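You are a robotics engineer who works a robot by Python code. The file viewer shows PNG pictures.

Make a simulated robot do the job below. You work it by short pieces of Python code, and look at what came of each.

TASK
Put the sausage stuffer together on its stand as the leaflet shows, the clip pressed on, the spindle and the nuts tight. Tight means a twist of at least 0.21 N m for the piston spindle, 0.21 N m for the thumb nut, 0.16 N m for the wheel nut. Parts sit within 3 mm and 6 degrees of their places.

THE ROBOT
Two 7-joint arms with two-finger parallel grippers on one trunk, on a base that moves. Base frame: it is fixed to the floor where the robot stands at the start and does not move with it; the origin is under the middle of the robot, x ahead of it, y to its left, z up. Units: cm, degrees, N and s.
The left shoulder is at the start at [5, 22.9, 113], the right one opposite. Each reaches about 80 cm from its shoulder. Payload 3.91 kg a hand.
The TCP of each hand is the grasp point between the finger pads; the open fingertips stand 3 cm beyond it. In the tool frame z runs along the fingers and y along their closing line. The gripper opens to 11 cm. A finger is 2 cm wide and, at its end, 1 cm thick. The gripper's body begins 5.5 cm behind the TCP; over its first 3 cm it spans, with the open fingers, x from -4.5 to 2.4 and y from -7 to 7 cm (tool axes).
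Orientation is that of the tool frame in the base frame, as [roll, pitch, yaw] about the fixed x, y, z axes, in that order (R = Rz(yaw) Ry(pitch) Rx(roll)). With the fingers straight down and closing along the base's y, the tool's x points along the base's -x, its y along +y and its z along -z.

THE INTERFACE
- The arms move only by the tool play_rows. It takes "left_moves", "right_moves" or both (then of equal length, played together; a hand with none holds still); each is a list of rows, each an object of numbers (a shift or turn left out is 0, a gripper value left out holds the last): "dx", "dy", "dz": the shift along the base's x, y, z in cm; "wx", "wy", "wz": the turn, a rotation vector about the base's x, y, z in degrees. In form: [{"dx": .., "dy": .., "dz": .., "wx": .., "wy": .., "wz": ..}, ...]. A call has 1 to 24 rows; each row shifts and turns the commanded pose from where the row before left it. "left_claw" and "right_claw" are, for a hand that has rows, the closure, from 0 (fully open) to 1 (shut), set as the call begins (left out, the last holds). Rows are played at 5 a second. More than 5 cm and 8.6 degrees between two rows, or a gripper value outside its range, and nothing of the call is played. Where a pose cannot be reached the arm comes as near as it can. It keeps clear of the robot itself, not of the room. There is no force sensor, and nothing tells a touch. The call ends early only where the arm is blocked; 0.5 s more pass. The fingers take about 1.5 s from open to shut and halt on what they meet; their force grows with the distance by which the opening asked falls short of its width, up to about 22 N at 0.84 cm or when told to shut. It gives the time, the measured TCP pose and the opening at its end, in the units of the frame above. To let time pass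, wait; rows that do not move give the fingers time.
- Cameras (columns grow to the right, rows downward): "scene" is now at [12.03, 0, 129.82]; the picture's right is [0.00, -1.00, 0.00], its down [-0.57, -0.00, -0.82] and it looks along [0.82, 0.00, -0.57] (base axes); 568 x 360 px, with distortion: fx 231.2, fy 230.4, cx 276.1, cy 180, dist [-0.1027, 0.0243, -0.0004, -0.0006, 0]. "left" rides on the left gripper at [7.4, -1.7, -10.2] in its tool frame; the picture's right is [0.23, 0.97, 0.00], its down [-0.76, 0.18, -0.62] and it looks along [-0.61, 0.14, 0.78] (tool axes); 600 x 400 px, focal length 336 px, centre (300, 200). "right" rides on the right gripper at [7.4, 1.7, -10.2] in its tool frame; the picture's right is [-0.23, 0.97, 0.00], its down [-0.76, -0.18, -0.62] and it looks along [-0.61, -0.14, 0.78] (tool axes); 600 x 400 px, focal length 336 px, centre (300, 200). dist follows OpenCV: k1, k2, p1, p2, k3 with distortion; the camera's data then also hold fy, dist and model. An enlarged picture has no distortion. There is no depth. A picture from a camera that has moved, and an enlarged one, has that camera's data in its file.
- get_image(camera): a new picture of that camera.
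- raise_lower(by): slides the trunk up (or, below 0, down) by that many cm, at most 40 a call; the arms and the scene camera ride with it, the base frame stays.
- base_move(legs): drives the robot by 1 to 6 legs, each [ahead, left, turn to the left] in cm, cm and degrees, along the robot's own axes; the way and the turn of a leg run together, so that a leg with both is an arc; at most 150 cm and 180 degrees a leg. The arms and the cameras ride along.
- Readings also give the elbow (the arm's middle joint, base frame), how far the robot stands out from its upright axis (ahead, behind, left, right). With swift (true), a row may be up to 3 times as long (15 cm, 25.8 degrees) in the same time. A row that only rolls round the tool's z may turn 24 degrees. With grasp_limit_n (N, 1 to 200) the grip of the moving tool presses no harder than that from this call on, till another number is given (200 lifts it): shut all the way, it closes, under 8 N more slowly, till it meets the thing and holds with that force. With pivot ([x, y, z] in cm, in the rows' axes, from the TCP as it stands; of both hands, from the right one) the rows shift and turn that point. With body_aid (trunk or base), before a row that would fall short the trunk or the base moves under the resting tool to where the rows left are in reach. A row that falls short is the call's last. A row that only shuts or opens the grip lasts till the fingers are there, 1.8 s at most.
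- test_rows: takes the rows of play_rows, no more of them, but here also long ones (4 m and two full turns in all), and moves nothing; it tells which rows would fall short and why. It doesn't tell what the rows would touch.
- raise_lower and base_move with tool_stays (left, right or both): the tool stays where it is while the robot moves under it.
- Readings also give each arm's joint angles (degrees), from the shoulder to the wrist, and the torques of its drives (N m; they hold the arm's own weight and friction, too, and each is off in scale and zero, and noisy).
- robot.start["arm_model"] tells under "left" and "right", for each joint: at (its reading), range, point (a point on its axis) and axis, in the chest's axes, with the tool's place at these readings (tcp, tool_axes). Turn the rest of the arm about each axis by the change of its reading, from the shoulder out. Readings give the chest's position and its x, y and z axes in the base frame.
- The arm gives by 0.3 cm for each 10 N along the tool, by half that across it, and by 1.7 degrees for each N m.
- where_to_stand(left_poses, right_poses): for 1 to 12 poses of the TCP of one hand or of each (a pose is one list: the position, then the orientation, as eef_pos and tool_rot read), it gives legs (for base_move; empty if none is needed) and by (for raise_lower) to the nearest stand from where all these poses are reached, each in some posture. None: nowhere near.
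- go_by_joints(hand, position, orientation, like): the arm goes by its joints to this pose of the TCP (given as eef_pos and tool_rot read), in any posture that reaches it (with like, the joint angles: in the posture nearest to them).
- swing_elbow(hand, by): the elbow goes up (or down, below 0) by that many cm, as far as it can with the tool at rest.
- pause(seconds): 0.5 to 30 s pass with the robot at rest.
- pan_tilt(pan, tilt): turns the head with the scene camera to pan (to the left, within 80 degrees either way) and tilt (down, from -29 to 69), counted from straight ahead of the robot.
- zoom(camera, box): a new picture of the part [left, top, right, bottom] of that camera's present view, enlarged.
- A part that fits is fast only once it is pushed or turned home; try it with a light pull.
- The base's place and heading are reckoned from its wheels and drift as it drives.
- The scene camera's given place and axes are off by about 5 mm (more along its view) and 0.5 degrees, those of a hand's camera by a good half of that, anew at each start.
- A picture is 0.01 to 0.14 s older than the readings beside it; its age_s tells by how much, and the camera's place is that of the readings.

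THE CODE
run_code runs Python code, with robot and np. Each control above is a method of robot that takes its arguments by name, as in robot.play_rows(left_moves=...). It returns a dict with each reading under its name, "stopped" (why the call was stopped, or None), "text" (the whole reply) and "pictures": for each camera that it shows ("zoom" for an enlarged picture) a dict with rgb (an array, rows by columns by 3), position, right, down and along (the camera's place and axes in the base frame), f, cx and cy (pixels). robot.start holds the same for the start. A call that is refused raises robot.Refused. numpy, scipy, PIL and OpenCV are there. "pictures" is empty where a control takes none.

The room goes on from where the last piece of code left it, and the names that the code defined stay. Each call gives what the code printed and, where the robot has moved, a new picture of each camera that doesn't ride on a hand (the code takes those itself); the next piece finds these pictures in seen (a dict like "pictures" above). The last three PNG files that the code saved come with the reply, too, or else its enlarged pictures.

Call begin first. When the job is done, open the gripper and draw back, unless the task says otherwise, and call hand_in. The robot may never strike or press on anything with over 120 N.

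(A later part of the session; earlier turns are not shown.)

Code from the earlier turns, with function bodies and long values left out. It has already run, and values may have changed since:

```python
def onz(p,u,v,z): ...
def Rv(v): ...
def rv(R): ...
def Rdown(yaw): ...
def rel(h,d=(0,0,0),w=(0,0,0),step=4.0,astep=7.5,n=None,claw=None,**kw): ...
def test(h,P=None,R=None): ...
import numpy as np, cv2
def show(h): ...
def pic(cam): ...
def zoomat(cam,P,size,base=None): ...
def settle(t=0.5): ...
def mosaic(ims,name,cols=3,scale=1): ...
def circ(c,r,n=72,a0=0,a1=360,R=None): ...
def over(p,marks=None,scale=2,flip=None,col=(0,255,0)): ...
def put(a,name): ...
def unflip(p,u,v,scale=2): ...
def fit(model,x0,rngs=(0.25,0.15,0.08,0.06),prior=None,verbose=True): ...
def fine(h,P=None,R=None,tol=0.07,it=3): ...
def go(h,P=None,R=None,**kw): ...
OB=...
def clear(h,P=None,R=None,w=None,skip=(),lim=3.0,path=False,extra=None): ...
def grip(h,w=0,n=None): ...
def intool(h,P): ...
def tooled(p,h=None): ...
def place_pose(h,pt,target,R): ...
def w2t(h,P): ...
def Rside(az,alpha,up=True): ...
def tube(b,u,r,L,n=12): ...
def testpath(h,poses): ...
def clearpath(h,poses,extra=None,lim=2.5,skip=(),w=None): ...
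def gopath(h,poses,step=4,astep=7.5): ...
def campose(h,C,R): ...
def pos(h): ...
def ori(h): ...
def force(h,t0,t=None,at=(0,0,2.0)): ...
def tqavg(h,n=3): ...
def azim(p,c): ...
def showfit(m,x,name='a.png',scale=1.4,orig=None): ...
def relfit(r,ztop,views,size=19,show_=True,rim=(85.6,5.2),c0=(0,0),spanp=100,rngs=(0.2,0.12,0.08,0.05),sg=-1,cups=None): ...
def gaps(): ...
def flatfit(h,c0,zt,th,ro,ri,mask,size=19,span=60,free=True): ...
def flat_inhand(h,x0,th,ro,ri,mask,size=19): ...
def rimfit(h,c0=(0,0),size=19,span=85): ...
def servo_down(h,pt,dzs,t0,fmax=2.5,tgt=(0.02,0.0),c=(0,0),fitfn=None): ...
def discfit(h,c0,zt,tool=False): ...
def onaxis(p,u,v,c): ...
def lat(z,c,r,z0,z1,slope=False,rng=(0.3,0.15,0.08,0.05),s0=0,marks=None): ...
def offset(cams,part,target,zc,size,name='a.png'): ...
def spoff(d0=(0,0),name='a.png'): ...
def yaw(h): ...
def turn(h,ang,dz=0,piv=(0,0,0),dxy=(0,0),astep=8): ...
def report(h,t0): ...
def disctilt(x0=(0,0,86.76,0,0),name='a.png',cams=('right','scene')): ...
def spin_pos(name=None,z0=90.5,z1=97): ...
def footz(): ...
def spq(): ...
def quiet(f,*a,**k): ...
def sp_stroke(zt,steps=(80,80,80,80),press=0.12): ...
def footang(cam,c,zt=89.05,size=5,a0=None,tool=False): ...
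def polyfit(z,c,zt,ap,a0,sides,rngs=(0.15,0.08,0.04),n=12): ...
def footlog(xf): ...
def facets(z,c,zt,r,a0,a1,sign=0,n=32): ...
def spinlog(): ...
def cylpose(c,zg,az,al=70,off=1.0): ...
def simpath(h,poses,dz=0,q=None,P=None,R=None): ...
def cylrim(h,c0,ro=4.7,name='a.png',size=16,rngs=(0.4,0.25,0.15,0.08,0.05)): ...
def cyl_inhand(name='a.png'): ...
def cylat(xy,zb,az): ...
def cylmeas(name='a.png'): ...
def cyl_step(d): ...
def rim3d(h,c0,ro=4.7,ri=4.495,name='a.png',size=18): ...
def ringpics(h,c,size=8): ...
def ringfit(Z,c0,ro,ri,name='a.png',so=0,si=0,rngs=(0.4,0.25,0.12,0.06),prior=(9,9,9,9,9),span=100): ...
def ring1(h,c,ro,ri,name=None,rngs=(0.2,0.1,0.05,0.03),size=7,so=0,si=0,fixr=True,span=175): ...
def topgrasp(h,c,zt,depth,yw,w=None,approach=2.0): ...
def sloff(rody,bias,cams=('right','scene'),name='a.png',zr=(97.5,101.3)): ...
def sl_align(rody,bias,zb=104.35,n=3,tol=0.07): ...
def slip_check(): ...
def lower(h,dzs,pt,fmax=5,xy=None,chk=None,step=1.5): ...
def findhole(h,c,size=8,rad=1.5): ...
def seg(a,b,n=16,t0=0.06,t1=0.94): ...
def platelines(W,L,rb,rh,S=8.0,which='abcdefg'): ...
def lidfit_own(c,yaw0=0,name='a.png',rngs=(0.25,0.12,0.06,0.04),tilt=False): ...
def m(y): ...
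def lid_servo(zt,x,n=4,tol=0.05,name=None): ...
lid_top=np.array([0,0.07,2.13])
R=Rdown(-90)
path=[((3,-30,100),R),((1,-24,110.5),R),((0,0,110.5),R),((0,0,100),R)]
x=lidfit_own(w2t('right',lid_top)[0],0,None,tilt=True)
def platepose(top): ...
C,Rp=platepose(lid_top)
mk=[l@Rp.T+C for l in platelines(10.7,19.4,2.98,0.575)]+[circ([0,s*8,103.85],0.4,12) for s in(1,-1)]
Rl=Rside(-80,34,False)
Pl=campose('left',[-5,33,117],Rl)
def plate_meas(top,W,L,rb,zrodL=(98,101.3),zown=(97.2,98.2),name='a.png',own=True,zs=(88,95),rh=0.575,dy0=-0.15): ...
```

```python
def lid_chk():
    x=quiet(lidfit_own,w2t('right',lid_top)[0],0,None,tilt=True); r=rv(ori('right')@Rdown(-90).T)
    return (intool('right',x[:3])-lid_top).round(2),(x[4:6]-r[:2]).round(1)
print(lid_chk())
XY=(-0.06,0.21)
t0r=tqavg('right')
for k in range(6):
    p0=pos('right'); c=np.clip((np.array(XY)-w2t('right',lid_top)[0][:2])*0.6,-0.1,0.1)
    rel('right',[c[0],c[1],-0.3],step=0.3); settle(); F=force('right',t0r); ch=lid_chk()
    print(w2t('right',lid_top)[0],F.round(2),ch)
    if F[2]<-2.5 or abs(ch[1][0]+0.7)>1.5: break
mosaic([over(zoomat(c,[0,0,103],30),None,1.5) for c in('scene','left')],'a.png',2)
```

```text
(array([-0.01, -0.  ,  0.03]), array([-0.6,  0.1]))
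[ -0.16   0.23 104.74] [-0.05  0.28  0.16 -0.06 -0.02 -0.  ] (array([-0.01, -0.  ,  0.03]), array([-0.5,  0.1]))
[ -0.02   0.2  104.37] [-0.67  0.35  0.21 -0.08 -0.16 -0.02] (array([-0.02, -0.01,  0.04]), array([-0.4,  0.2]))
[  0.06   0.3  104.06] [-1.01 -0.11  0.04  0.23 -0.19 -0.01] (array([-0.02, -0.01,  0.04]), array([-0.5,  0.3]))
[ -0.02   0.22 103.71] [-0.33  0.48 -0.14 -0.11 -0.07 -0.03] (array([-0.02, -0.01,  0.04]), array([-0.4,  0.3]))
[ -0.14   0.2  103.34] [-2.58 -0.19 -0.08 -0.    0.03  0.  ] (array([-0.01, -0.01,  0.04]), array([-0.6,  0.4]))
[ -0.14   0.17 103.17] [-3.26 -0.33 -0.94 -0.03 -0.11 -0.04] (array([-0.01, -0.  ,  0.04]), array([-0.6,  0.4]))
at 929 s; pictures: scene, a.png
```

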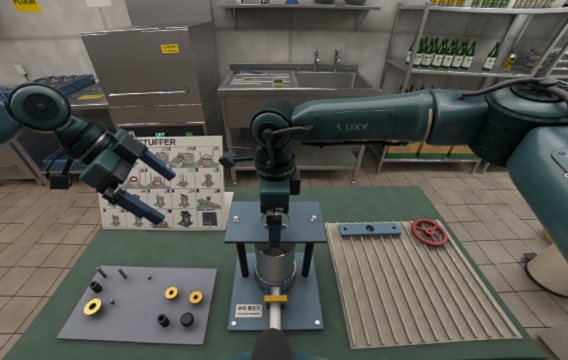

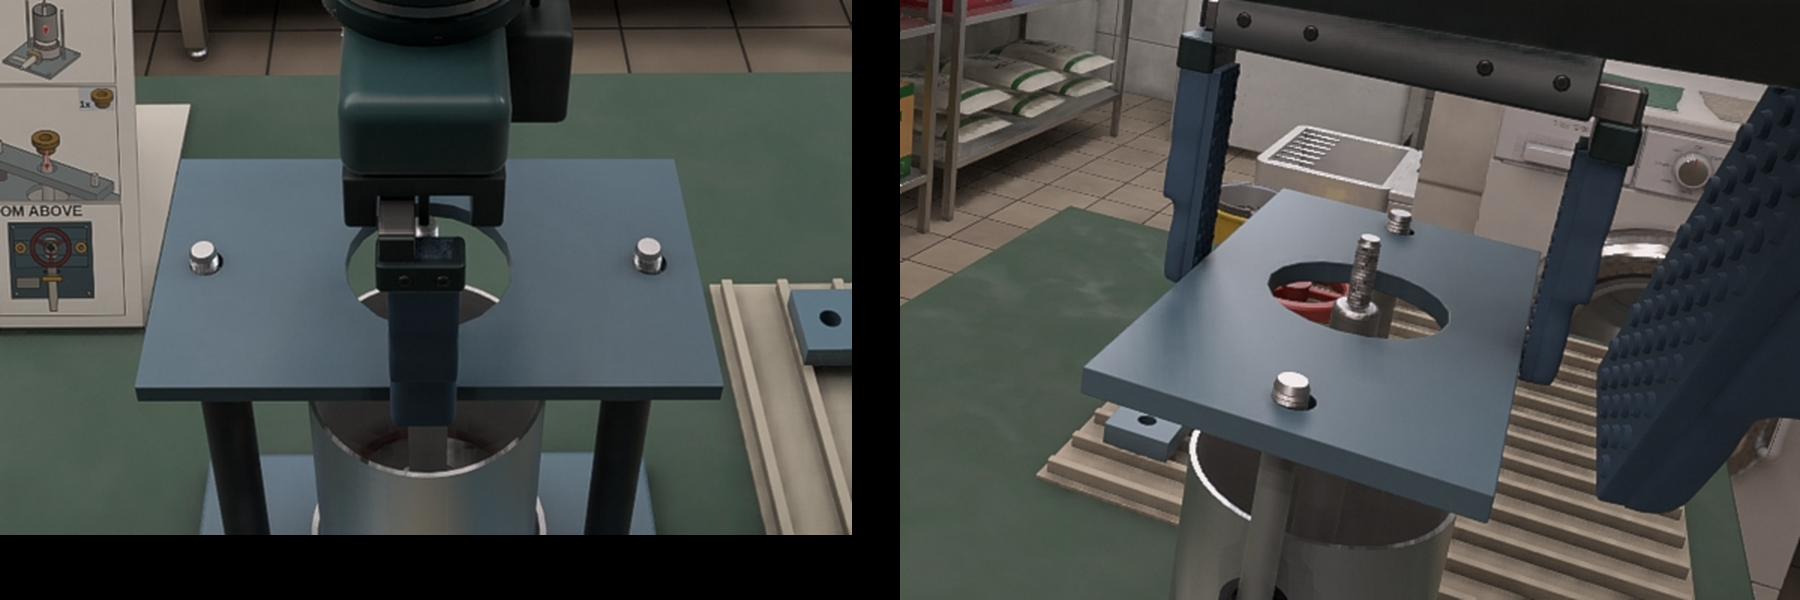

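```python
XY=np.array([0.0,0.24])
def slide(h,pt,zs,XY,t0,chk,fmax=4):
    for zt in zs:
        C=w2t(h,pt)[0]; c=np.clip((XY-C[:2])*0.8,-0.15,0.15)
        rel(h,[c[0],c[1],zt-C[2]],step=0.4); settle(); F=force(h,t0); ch=chk()
        print(w2t(h,pt)[0],F.round(2),ch)
        if F[2]<-fmax: return False
    return True
ok=slide('right',lid_top,[102.6,101.8,101,100,99,98.4],XY,t0r,lid_chk)
mosaic([over(zoomat('left',[0,0,101],24),None,1.5),over(zoomat('left',[0,0,105],10),None,1.5)],'a.png',2)
```

```text
[ -0.     0.22 102.54] [-1.09 -0.18  0.68  0.15 -0.23 -0.01] (array([-0.02,  0.  ,  0.04]), array([-0.9,  0.6]))
[  0.01   0.36 101.89] [-1.31 -0.01  0.16  0.05 -0.22  0.  ] (array([-0.02, -0.  ,  0.04]), array([-0.9,  0.5]))
[ -0.04   0.08 101.11] [-1.8  -0.95  0.68  0.18 -0.36  0.02] (array([-0.02, -0.  ,  0.03]), array([-0.9,  0.5]))
[ -0.08   0.25 100.06] [-2.54  2.62 -0.44  0.   -0.4  -0.01] (array([-0.01,  0.  ,  0.02]), array([-1. ,  0.4]))
[-0.05  0.34 99.04] [-2.31  0.29  0.34  0.03 -0.49 -0.02] (array([-0.01, -0.  ,  0.02]), array([-1. ,  0.3]))
[-0.08  0.12 98.32] [-2.3  -0.77  0.83  0.12 -0.47 -0.  ] (array([-0.01, -0.  ,  0.02]), array([-1. ,  0.3]))
at 938 s; pictures: scene, a.png
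```

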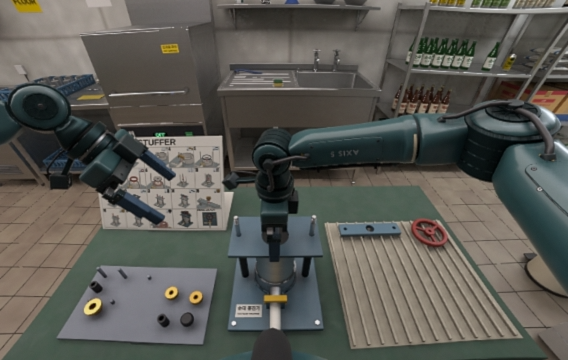

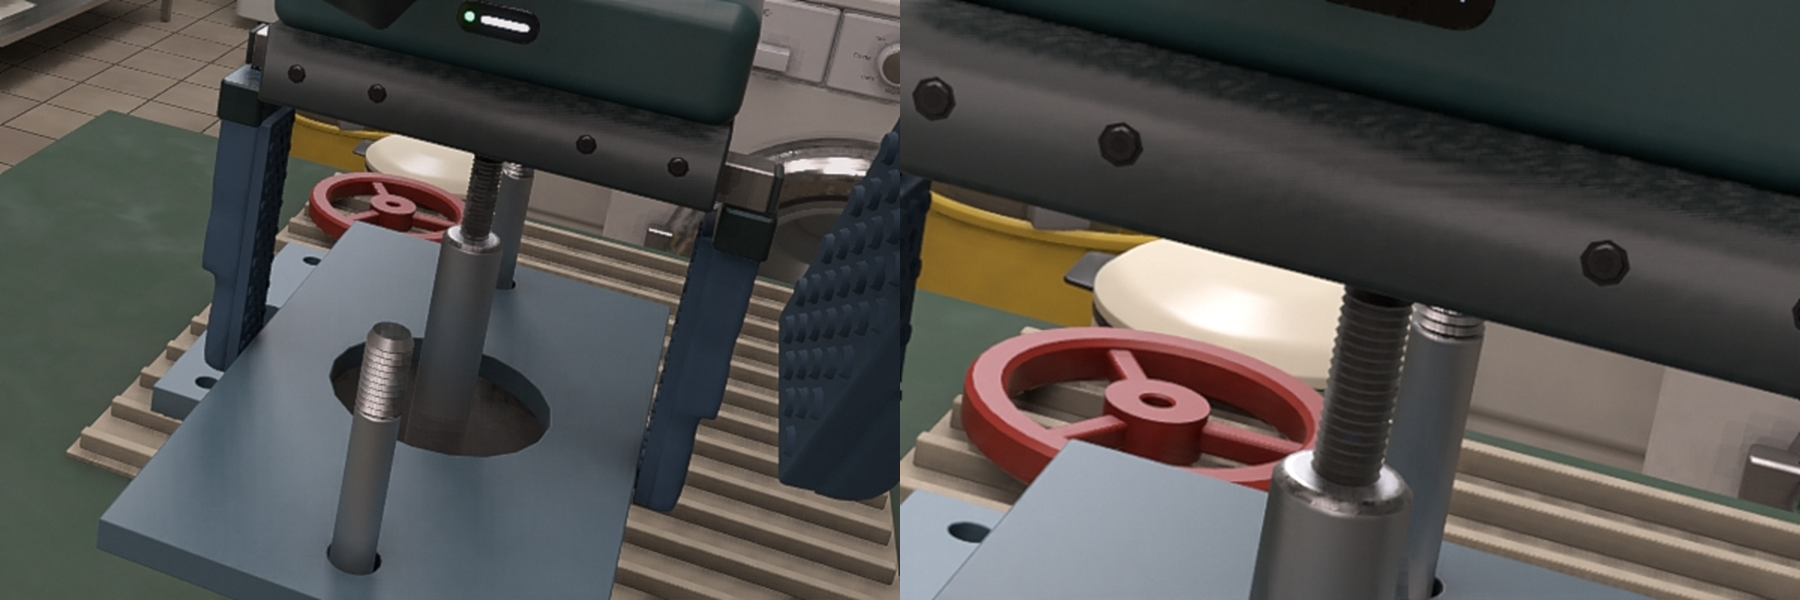

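```python
t0r=tqavg('right')
ok=slide('right',lid_top,[98.1,97.9,97.75,97.62,97.5],XY,t0r,lid_chk,fmax=2.0)
print(grip('right',11))
x=lidfit_own(w2t('right',lid_top)[0],0,'a.png',tilt=True); print(intool('right',x[:3]))
```

```text
[ 0.04  0.27 98.02] [ 0.5  -0.01  0.13  0.    0.05 -0.03] (array([-0.01, -0.  ,  0.02]), array([-0.9,  0.4]))
[-0.07  0.18 97.94] [-0.82 -0.03 -0.45  0.01 -0.15 -0.  ] (array([-0.01, -0.  ,  0.02]), array([-1. ,  0.4]))
[ 0.02  0.16 97.85] [ 0.98 -0.15 -0.26 -0.01  0.01 -0.  ] (array([-0.01, -0.  ,  0.02]), array([-1. ,  0.3]))
[-0.    0.25 97.64] [-0.41  2.91 -3.96 -0.11 -0.19 -0.03] (array([-0.01, -0.  ,  0.02]), array([-1. ,  0.3]))
11.0
fit [0.005, 0.247, 97.611, 0.093, -0.817, 0.379] n 84 med|r| mm 0.07 inl 0.99
[-0.03  0.06  2.14]
at 944 s; pictures: scene, a.png
```

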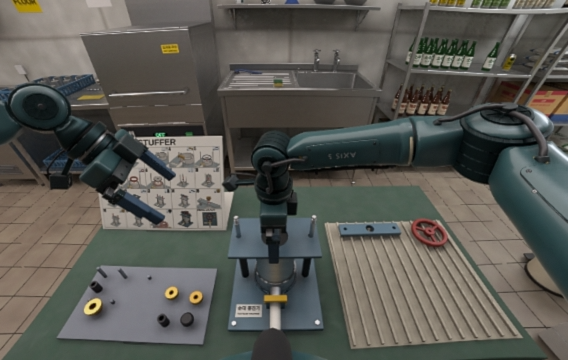

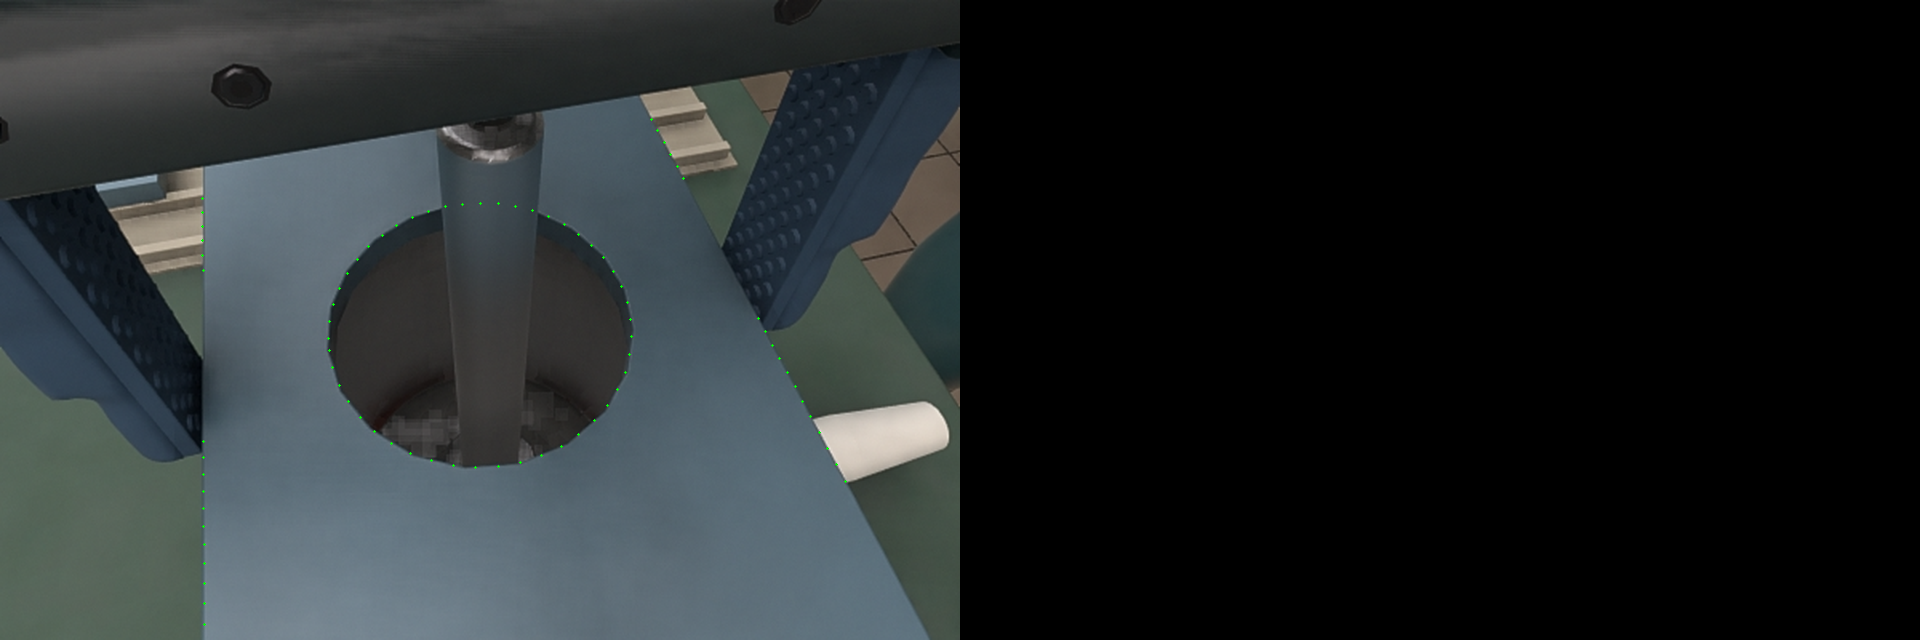

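```python
rel('right',[0,0,1.5],step=0.4); rel('right',[0,0,11],step=3); settle()
OB['lid']=('box',[-5.35,-9.7,96.8],[5.35,9.7,97.65])
x=lidfit_own([0,0.2,97.62],0,None,tilt=True)
go('right',(-2,-24,110),Rdown(-90))
mosaic([over(zoomat('left',[0,2,97],26),None,1.5),over(zoomat('scene',[0,0,93],36),None,1.5)],'a.png',2)
for nm,R_,C_ in [('down',Rside(80,36,False),[-6,-32,115]),('up',Rside(78,88),[-6,-29,113])]:
    P_=campose('right',C_,R_); print(nm,P_,test('right',P_,R_),clear('right',P_,R_,path=True))
```

```text
fit [0.034, 0.2, 97.707, -0.037, -0.151, 0.698] n 84 med|r| mm 0.05 inl 0.93
down [ -2.25 -20.5  111.1 ] right hand would fall short: row 19, 20, 21, 22, 23 (row 19: joint 7 at its end (1 is at the shoulder); short by 0.2 cm and 7.0 degrees; another posture of the arm reaches the last pose; with body_aid the robot looks for a place from which the rows are in reach) {}
up [ -5.6  -18.93 105.25] every row is in reach {}
at 949 s; pictures: scene, a.png
```

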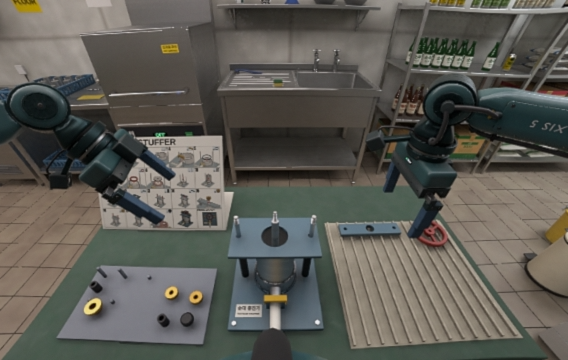

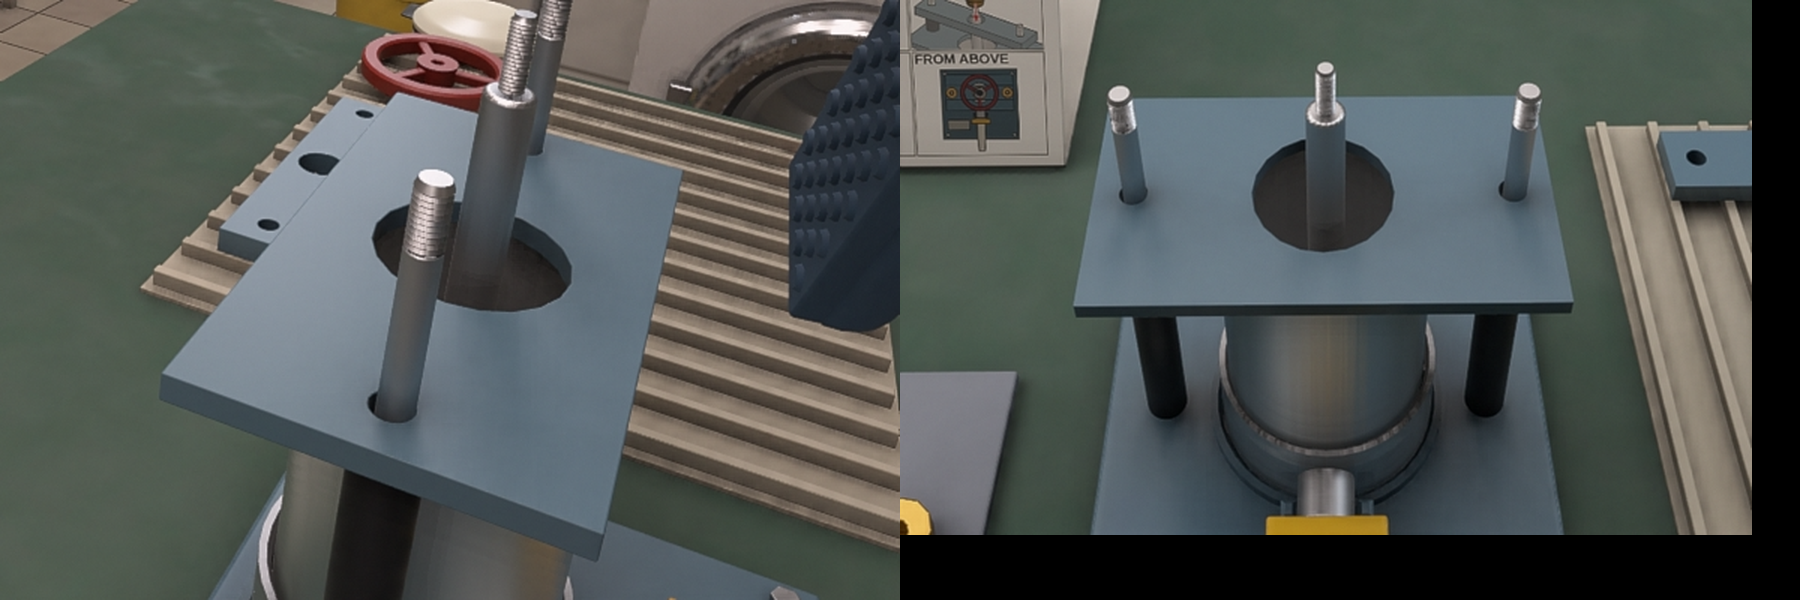

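```python
Ro=Rside(74,86); Po=campose('right',[-10,-28,115],Ro); print(clear('right',Po,Ro,path=True)); go('right',Po,Ro); show('right')
R=Rdown(-90)
path=[((-6,26,108),R),((-12.7,26.5,92),R)]
print(clearpath('left',path,w=4.5),testpath('left',path)); simpath('left',path)
grip('left',4.5); gopath('left',path); show('left')
c,z=findhole('left',[-12.7,26.0,83.9],rad=0.7); print(c)
xs=ring1('left',c,1.0,0.64,'a.png',rngs=(0.2,0.12,0.08,0.05,0.03))
put(over(pic('left'),None,1.5),'b.png')
```

```text
{}
right P [ -8.7  -18.31 106.76] rot(vs down) [ 76.98  58.46 -82.99] w 11.0 j [  68.7   85.4  -98.4  123.8    7.6   36.3 -124.5] tq [ 6.85  3.96  6.13  0.37  0.21  0.54 -0.04] elbow [-35.35 -53.4  120.5 ] chest [-44.2    0.03 122.55]
{} every row is in reach
  q [ 120.   62. -116.  121.  102.  -84.  -35.] err 0.00 margin 23 elbow [-25.  49. 130.] {}
  q [ 101.   66. -129.  131.   74.  -65.  -23.] err 0.00 margin 13 elbow [-25.  51. 124.] {}
left P [-12.79  26.21  92.  ] rot(vs down) [ -0.26  -0.34 -89.9 ] w 4.53 j [  95.7   67.2 -123.3  131.1   72.6  -67.3  -23.1] tq [ 8.1  -1.73  4.18  1.22  0.08  0.04  0.06] elbow [-25.53  50.94 122.66] chest [-44.24   0.12 122.68]
[-12.63  26.02  83.9 ]
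fit [-12.814, 25.981, 83.796, 1.0, 0.639] n 58 med|r| mm 0.02 inl 1.00
at 957 s; pictures: scene, a.png, b.png
```

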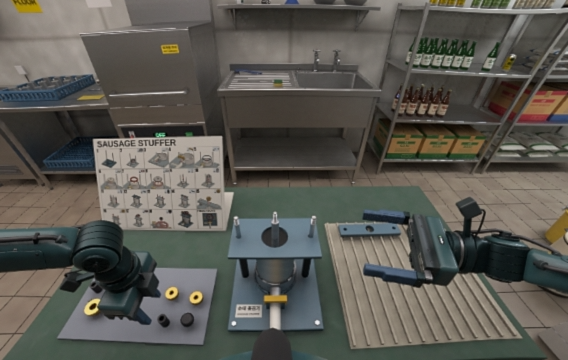

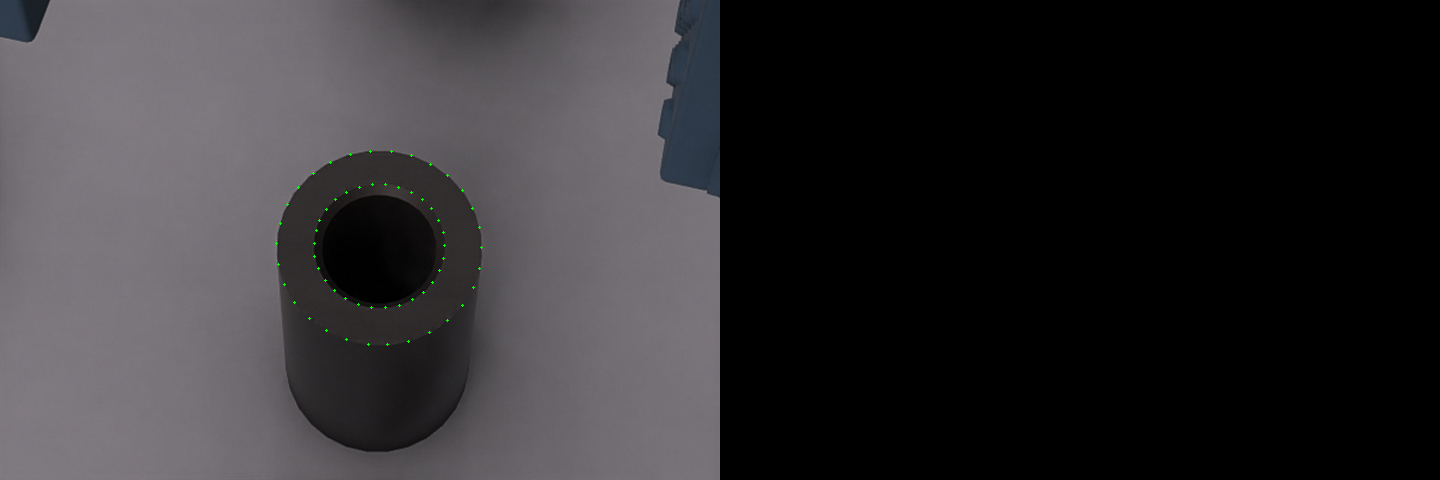

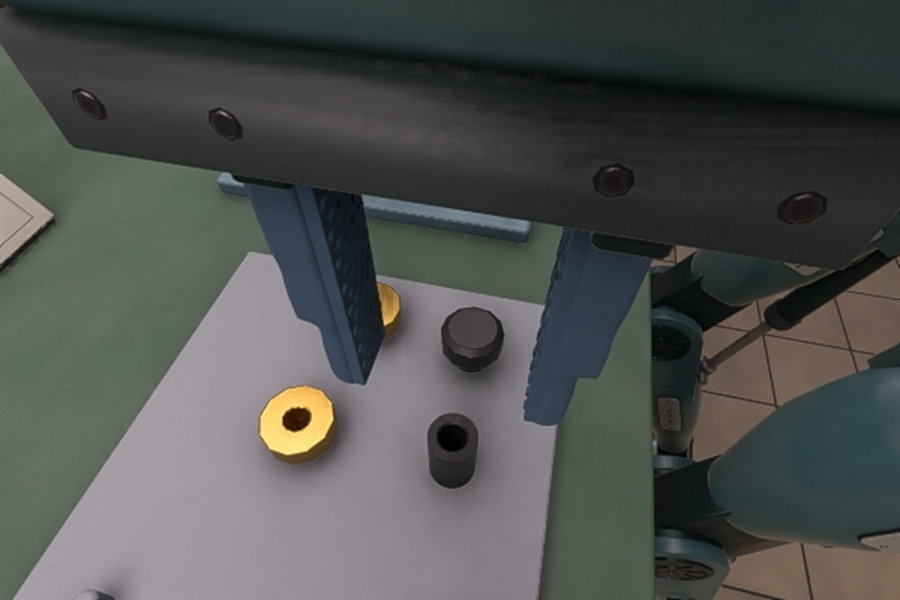

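```python
def pick_ring(xs,ro,ri,depth,yw=-90,lift=3.5,rngs=(0.2,0.1,0.05,0.03)):
    P,R=topgrasp('left',xs,xs[2],depth,yw)
    go('left',P+[0,0,depth+0.9],R); xs=ring1('left',xs[:3],ro,ri,rngs=rngs)
    P,R=topgrasp('left',xs,xs[2],depth,yw)
    go('left',P,R,step=1.5); fine('left',P,R)
    xs=ring1('left',xs[:3],ro,ri,'a.png',rngs=rngs); top=intool('left',xs[:3]); print('in tool',top)
    assert abs(top[1])<0.35 and abs(top[0])<0.35
    return xs,top
xs,ss_top=pick_ring(xs,1.0,0.64,1.8)
z=zoomat('left',xs[:3],9); a=azim(z,xs[:2]); m=lambda y:[(z,circ([xs[0],xs[1],y[0]],1.0,20,a-60,a+60),0)]
zb=fit(m,[80.75],rngs=(0.3,0.15,0.08))[0]; print('length',xs[2]-zb)
print(grip('left',0,10),grip('left',0,200)); ss_top[1]=0.04
rel('left',[0,0,3.5],step=1); settle()
sl_top=ss_top; print(slip_check())
```

```text
fit [-12.968, 26.336, 84.256, 1.0, 0.54] n 55 med|r| mm 0.02 inl 0.91
fit [-12.908, 26.469, 84.302, 1.0, 0.535] n 52 med|r| mm 0.02 inl 0.96
in tool [-0.01  0.16  1.15]
fit [81.644] n 20 med|r| mm 0.08 inl 1.00
length 2.6586386566033724
1.91 1.89
[-0.08 -0.06  0.  ]
at 968 s; pictures: scene, a.png
```

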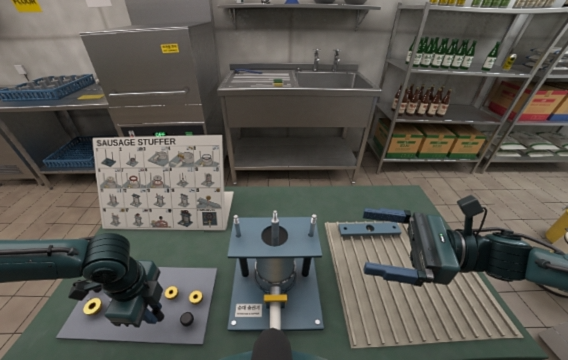

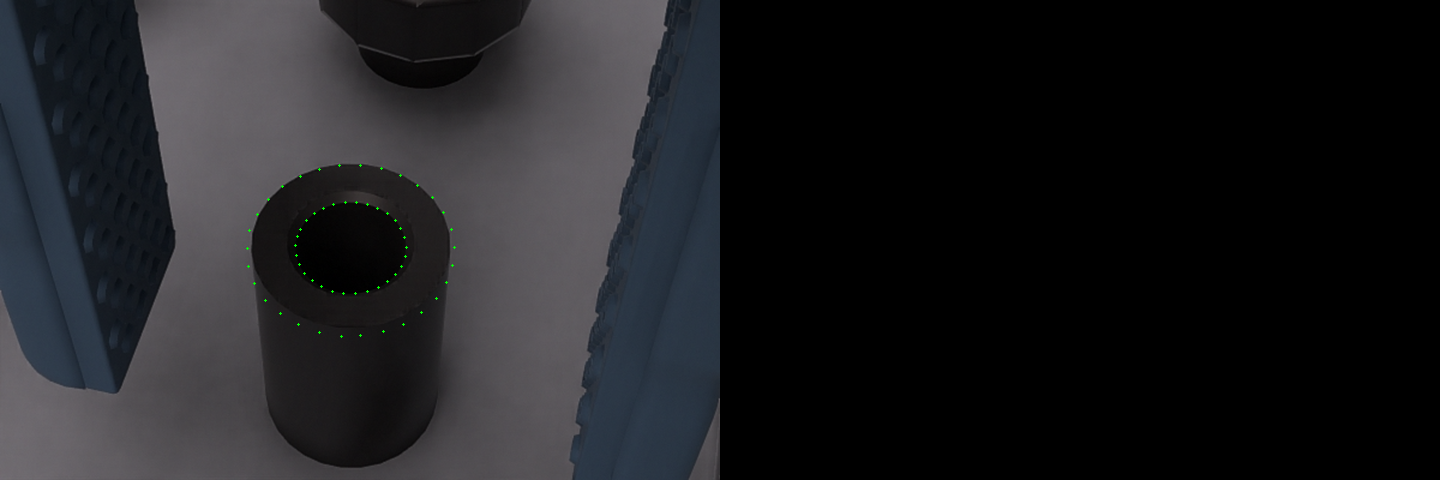

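```python
def gam(p,g=0.5):
    q={k:v for k,v in p.items() if k!='gs'}; q['rgb']=(255*(p['rgb']/255.)**g).astype(np.uint8); return q
def ss_inhand(top0,L0=3.0,name='a.png',rngs=(0.12,0.08,0.05,0.03),h='left'):
    z=gam(zoomat(h,w2t(h,np.array(top0)+[0,0,1])[0],7)); q=tooled(z)
    m=lambda x:[(q,circ(x[:3],1.0,20,130,230)),(q,circ(x[:3],1.0,14,-45,45)),(q,circ(x[:3]+[0,0,x[4]],x[5],20,100,260)),(q,circ(x[:3],0.638,20,110,250)),(q,circ(x[:3]+[0,0,x[3]],1.0,20,-55,55))]
    x=fit(m,np.r_[top0,L0,0.1,0.55],rngs=rngs,prior=[9,9,0.5,9,0.03,0.02])
    if name: put(over(z,[w2t(h,k[1]) for k in m(x)],2),name)
    return x
x=ss_inhand([-0.3,0.05,1.65])
```

```text
fit [-0.99, 0.135, 2.578, 3.218, -0.058, 0.601] n 77 med|r| mm 0.04 inl 0.96
at 968 s; pictures: a.png
```

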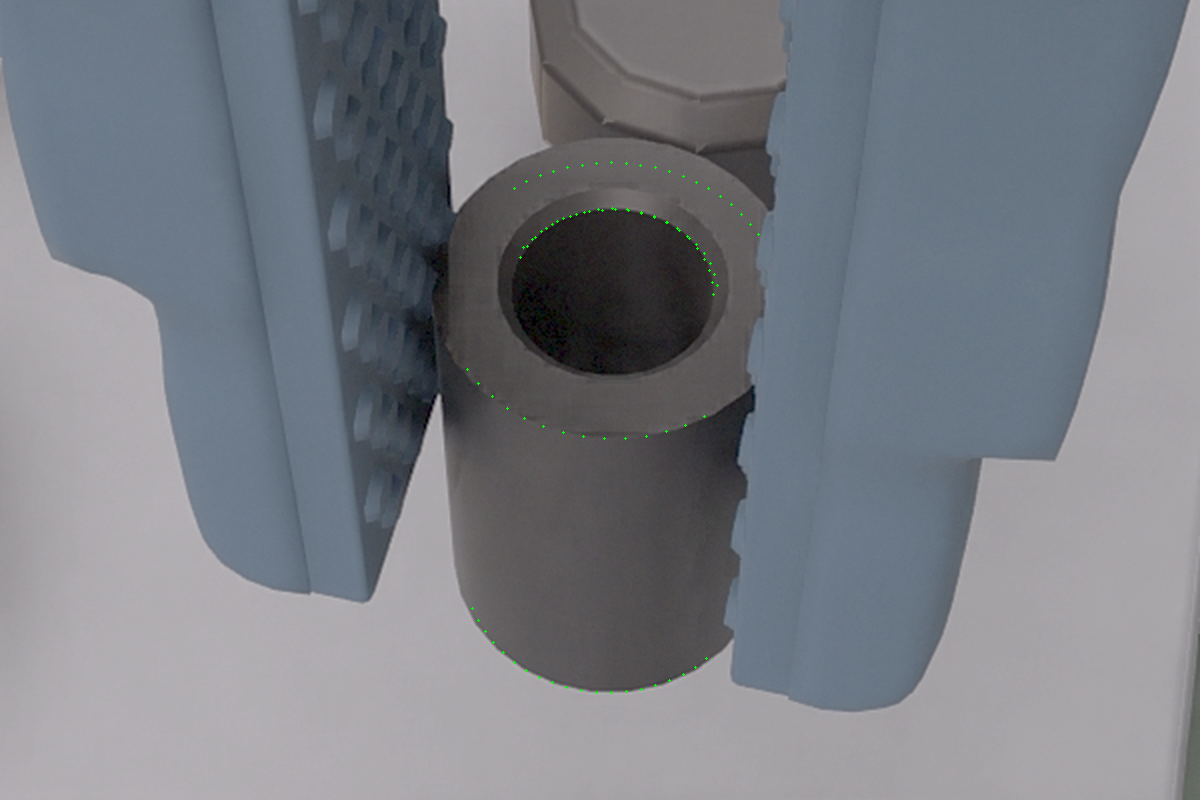

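```python
z=zoomat('left',w2t('left',np.array([-0.3,0.05,2.65]))[0],7); q=tooled(z); _,u,v=unflip(z,614,283,2)
c0=onz(q,u,v,1.6); print(c0)
x=ss_inhand(c0,rngs=(0.05,0.04,0.03))
```

```text
[-0.41  0.    1.6 ]
fit [-0.351, -0.009, 1.497, 2.95, 0.077, 0.553] n 94 med|r| mm 0.02 inl 1.00
at 968 s; pictures: a.png
```

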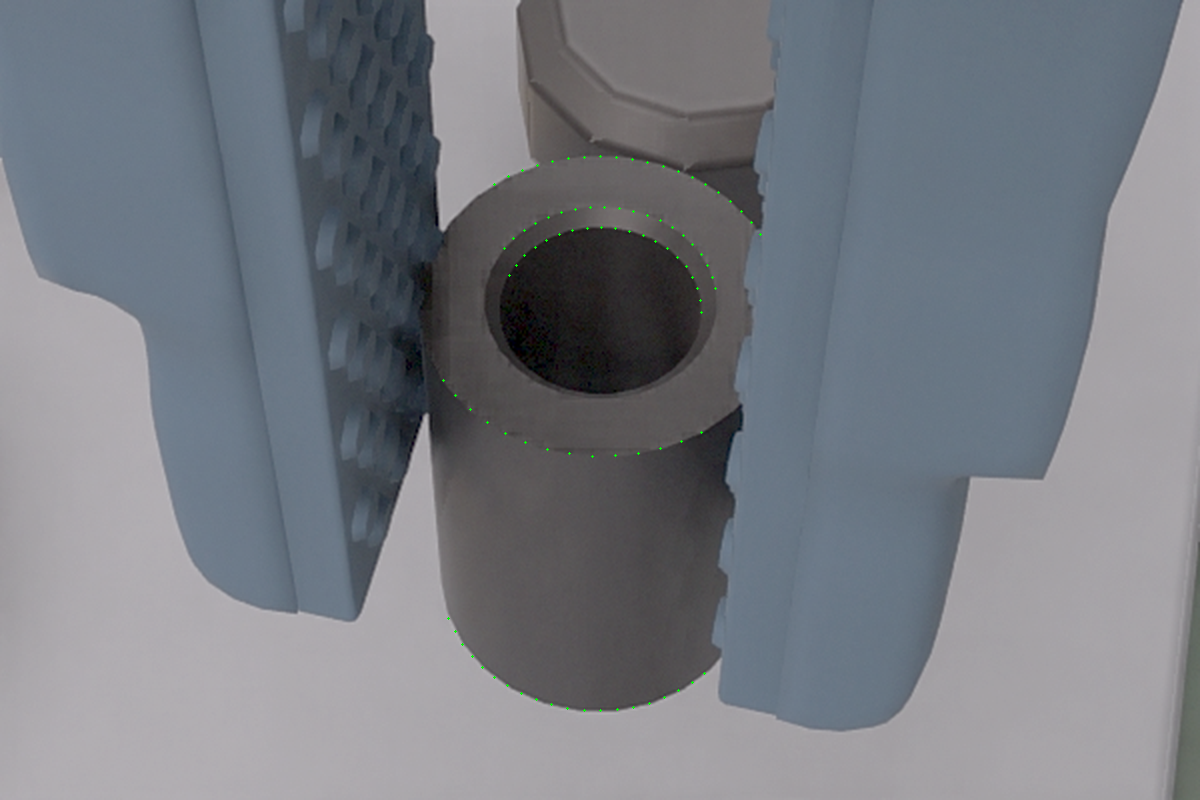

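```python
ss_top=x[:3].copy(); ss_bot=ss_top+[0,0,2.97]; OB.pop('ss1'); ssload=tube(ss_top,[0,0,1],1.0,3)
R=Rdown(-90); Pt=place_pose('left',ss_bot,[-0.1,-7.85,107.6],R)
path=[((-9,22,100),R),((-6,17,112.5),R),(Pt,R)]
print(clearpath('left',path,extra=ssload),testpath('left',path)); gopath('left',path); show('left')
z=zoomat('left',[0,-8,104],8)
put(over(z,[circ([-0.1,-7.85,103.75],0.37,20)],2),'a.png')
```

```text
{'load-spindle': 2.3} every row is in reach
left P [ -0.25  -7.54 111.91] rot(vs down) [  0.14   0.1  -89.9 ] w 1.89 j [108.3   0.  -97.8  77.2 109.6 -86.8 -14.4] tq [14.46  1.74  5.03 -1.74  0.04  0.08  0.05] elbow [ -9.25  20.76 132.03] chest [-44.1    0.05 122.56]
at 972 s; pictures: scene, a.png
```

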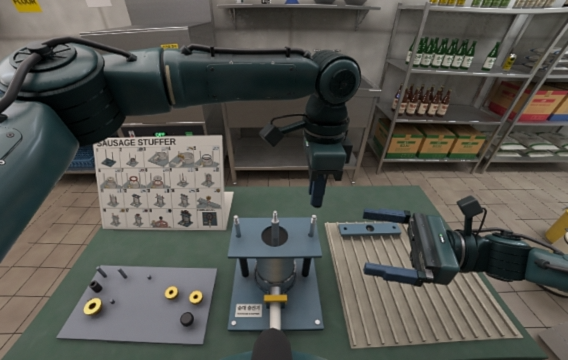

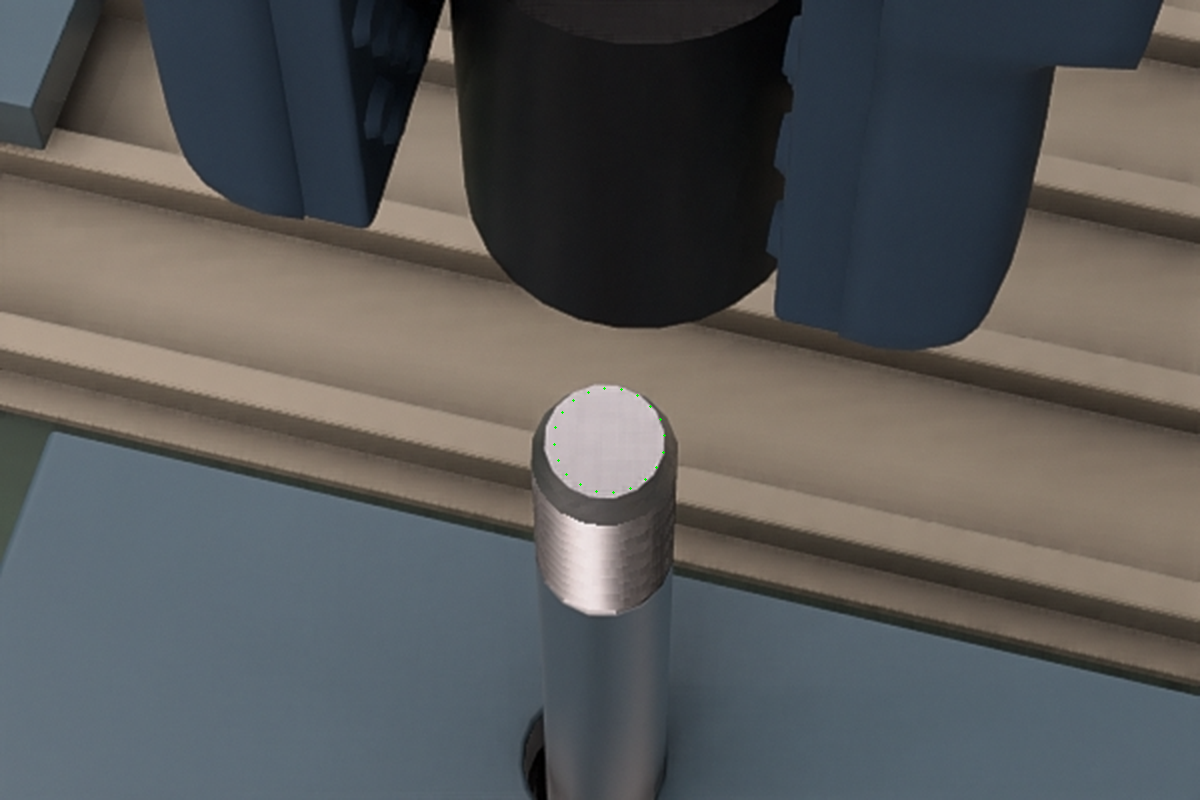

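```python
def tipfit(h,c0,r=0.4,name=None,fixz=True,rngs=(0.25,0.12,0.06,0.03)):
    z=zoomat(h,c0,6); m=lambda x:[(z,circ(x[:3],x[3],30,0,350),-1)]
    x=fit(m,np.r_[c0,r],rngs=rngs,prior=[9,9,0.001,0.3] if fixz else [9,9,9,0.0005])
    if name: showfit(m,x,name,1.2)
    return x
tp=tipfit('left',[-0.08,-7.85,103.75]); tp2=tipfit('left',tp[:3],fixz=False,rngs=(0.05,0.03))
def goto_pt(h,pt,T,tol=0.06,it=3,step=1.0):
    for i in range(it):
        e=np.array(T)-w2t(h,pt)[0]
        if np.linalg.norm(e[:2])<tol and abs(e[2])<0.2: break
        rel(h,e*[0.9,0.9,1],step=step); settle()
    print('at',w2t(h,pt)[0],'target',np.round(T,2))
goto_pt('left',ss_bot,[tp[0],tp[1],104.3])
def side_check(pt,rody,zr=(98.5,101.3),L=1.0,r=1.0,name='a.png',size=12):
    B=w2t('left',pt)[0]; z=zoomat('right',[0,rody,103],size); mk=[]
    a=lat(z,B[:2]+[0,-0.15],r,B[2]+0.15,B[2]+L,marks=mk); b=lat(z,(0,rody),0.49,zr[0],zr[1],marks=mk)
    print('right: lateral %.3f'%(a[1]-b[1]),a[0],'r %.2f/%.2f q %.2f/%.2f'%(a[3],b[3],a[4],b[4]))
    mosaic([over(z,mk,1.4),over(zoomat('scene',[0,rody,103.5],12),[circ([0,rody,B[2]],r,24)],1.4)],name,2)
side_check(ss_bot,-8)
```

```text
fit [-0.07, -7.837, 103.75, 0.4] n 34 med|r| mm 0.01 inl 1.00
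fit [-0.07, -7.838, 103.745, 0.4] n 34 med|r| mm 0.01 inl 1.00
at [ -0.18  -7.85 104.22] target [ -0.07  -7.84 104.3 ]
right: lateral -0.005 [-0.91  0.43] r 0.99/0.50 q 1.00/1.00
at 976 s; pictures: scene, a.png
```

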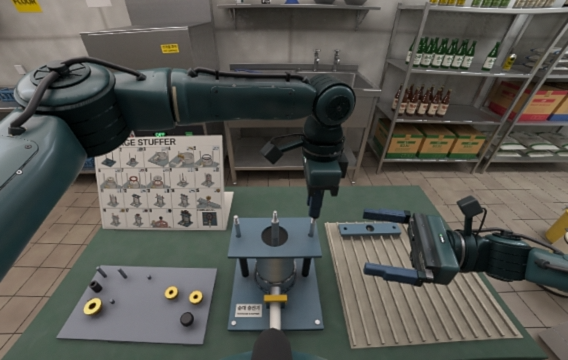

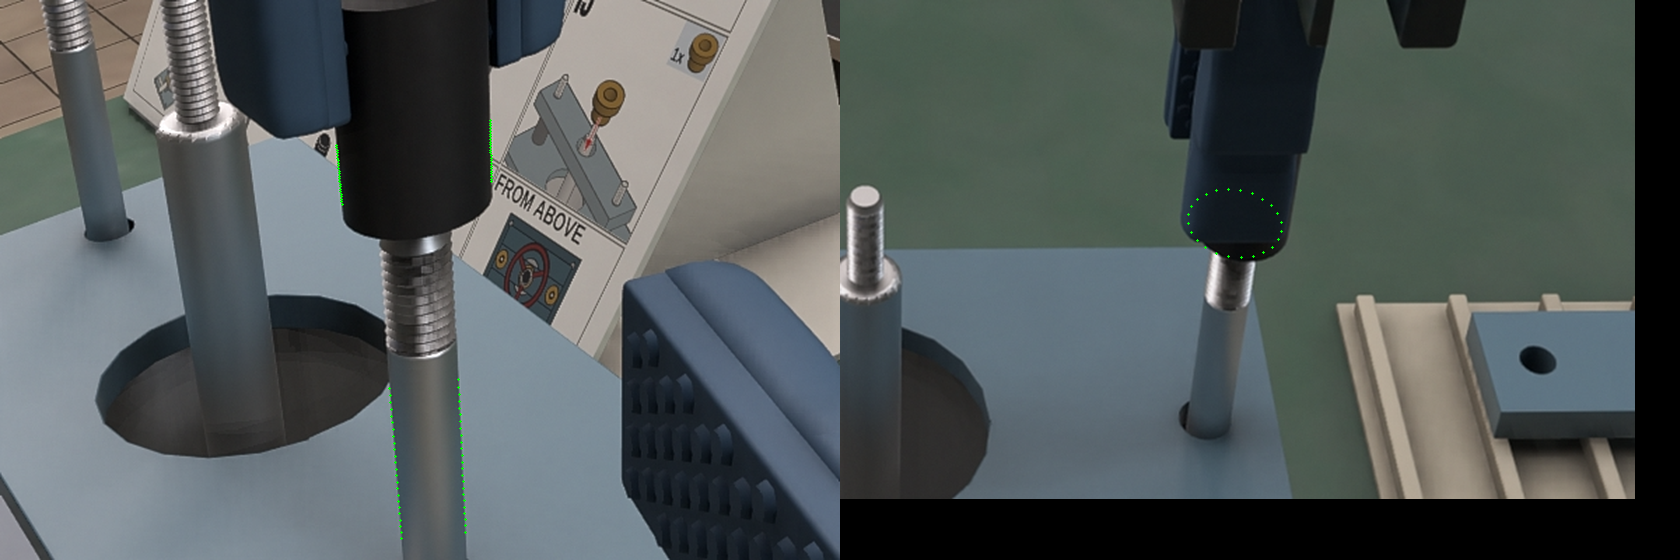

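```python
ok=lower('left',[0.4,0.4,0.6,2,2],ss_bot,xy=(-0.1,-7.83),fmax=4); assert ok
zb=w2t('left',ss_bot)[0][2]
ok=lower('left',[zb-98.0,0.2,0.2,0.15],ss_bot,xy=(-0.08,-7.83),fmax=1.5)
grip('left',3.6); go('left',pos('left')+[0,0,9],Rdown(-90),step=2.5); grip('left',4.5)
put(over(zoomat('right',[0,-4,101],20),None,1.4),'b.png')
OB['ssR']=('cyl',0,-8,1.05,97,100.7)
R=Rdown(-90); path=[((-4,5,112),R),((-5,25,108),R),((-5.5,47,94),R)]
print(clearpath('left',path),testpath('left',path)); gopath('left',path)
c,z=findhole('left',[-5.5,46.9,83.8],rad=0.7); print(c)
put(over(gam(z),[circ(c,1,24)],1.4),'a.png')
```

```text
cmd 0.40 got 0.38 pt [ -0.07  -7.8  103.84] F [ 0.3 -0.6  0.1] M [0.16 0.08 0.01] w 1.89 
cmd 0.40 got 0.40 pt [ -0.1   -7.86 103.44] F [ 0.9 -2.4 -0.6] M [-0.04 -0.02  0.  ] w 1.89 
cmd 0.60 got 0.67 pt [ -0.12  -7.86 102.77] F [-0.2 -0.8  0.2] M [ 0.17 -0.    0.01] w 1.89 
cmd 2.00 got 1.99 pt [ -0.18  -7.88 100.78] F [-2.8 -2.5 -1.2] M [ 0.07 -0.14 -0.01] w 1.89 
cmd 2.00 got 1.95 pt [-0.13 -7.84 98.83] F [ 0.5 -1.  -0.3] M [ 0.12 -0.1   0.01] w 1.89 
cmd 0.83 got 0.96 pt [-0.04 -7.79 97.88] F [1.3 3.2 1.5] M [-0.16  0.03  0.01] w 1.89 
cmd 0.20 got 0.17 pt [-0.13 -7.85 97.71] F [1.2 2.5 0.2] M [-0.    0.04  0.02] w 1.89 
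cmd 0.20 got 0.00 pt [-0.12 -7.87 97.7 ] F [ 1.3  2.7 -3.1] M [-0.08  0.02  0.  ] w 1.89 
{} every row is in reach
[-5.37 46.92 83.8 ]
at 994 s; pictures: scene, b.png, a.png
```

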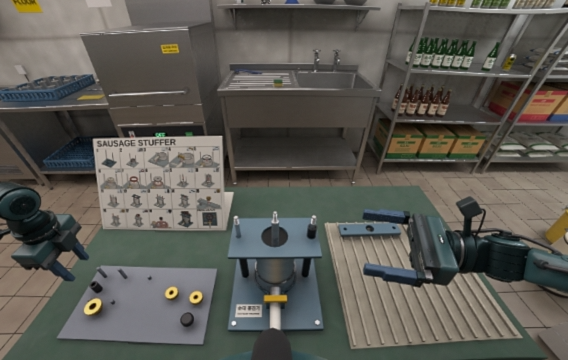

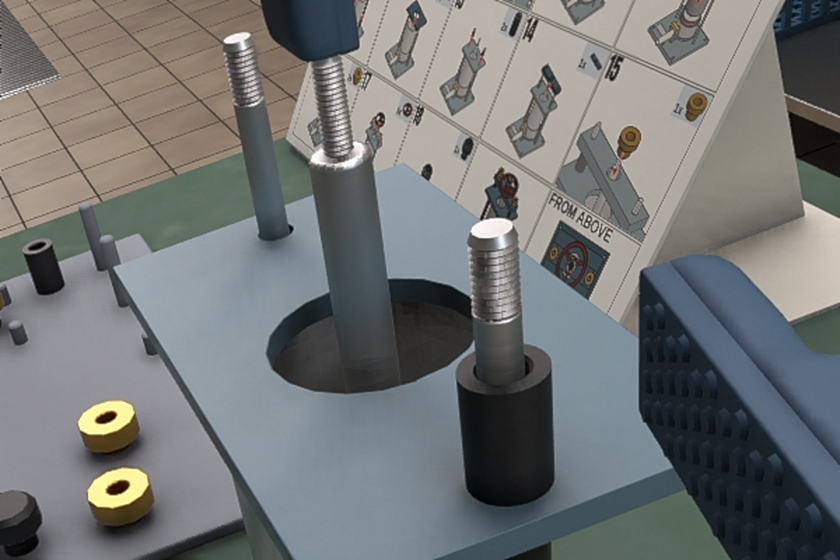

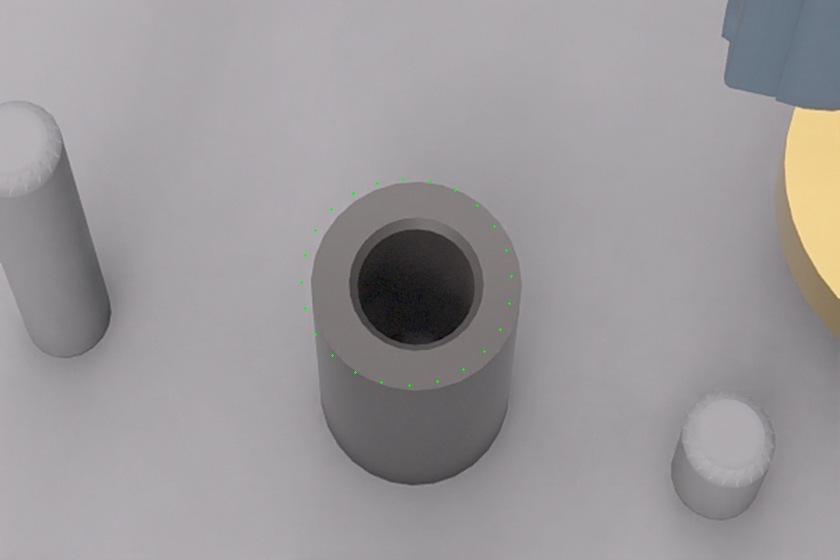

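```python
OB['peg4']=('cyl',-8.75,47.2,0.45,81,82.6); OB['tray']=('box',[-17.3,16,80],[2,50.2,80.85])
x=ss_inhand(intool('left',[-5.47,46.92,83.8]),rngs=(0.08,0.05,0.03),name=None); c=w2t('left',x[:3])[0]; print(c)
P,R=topgrasp('left',c,c[2],1.8,0); print(clear('left',P,R,3.8,skip=('ss2',)))
grip('left',3.8); go('left',P+[0,0,6],R); go('left',P+[0,0,2.7],R)
c,z=findhole('left',c,rad=0.5); print(c)
x=ss_inhand(intool('left',c),rngs=(0.1,0.08,0.05,0.03),name='a.png'); c=w2t('left',x[:3])[0]; print(c)
```

```text
fit [0.228, -0.107, 10.172, 2.93, 0.086, 0.558] n 99 med|r| mm 0.01 inl 1.00
[-5.48 46.96 83.86]
{'fingers-table': 2.01, 'fingers-tray': 1.21, 'fingers-bush': 2.37, 'fingers-peg3': 2.63, 'fingers-peg4': 2.33}
[-5.55 46.96 83.86]
fit [0.054, -0.177, 4.077, 2.997, 0.079, 0.557] n 99 med|r| mm 0.01 inl 1.00
[-5.64 46.89 83.9 ]
at 1000 s; pictures: scene, a.png
```

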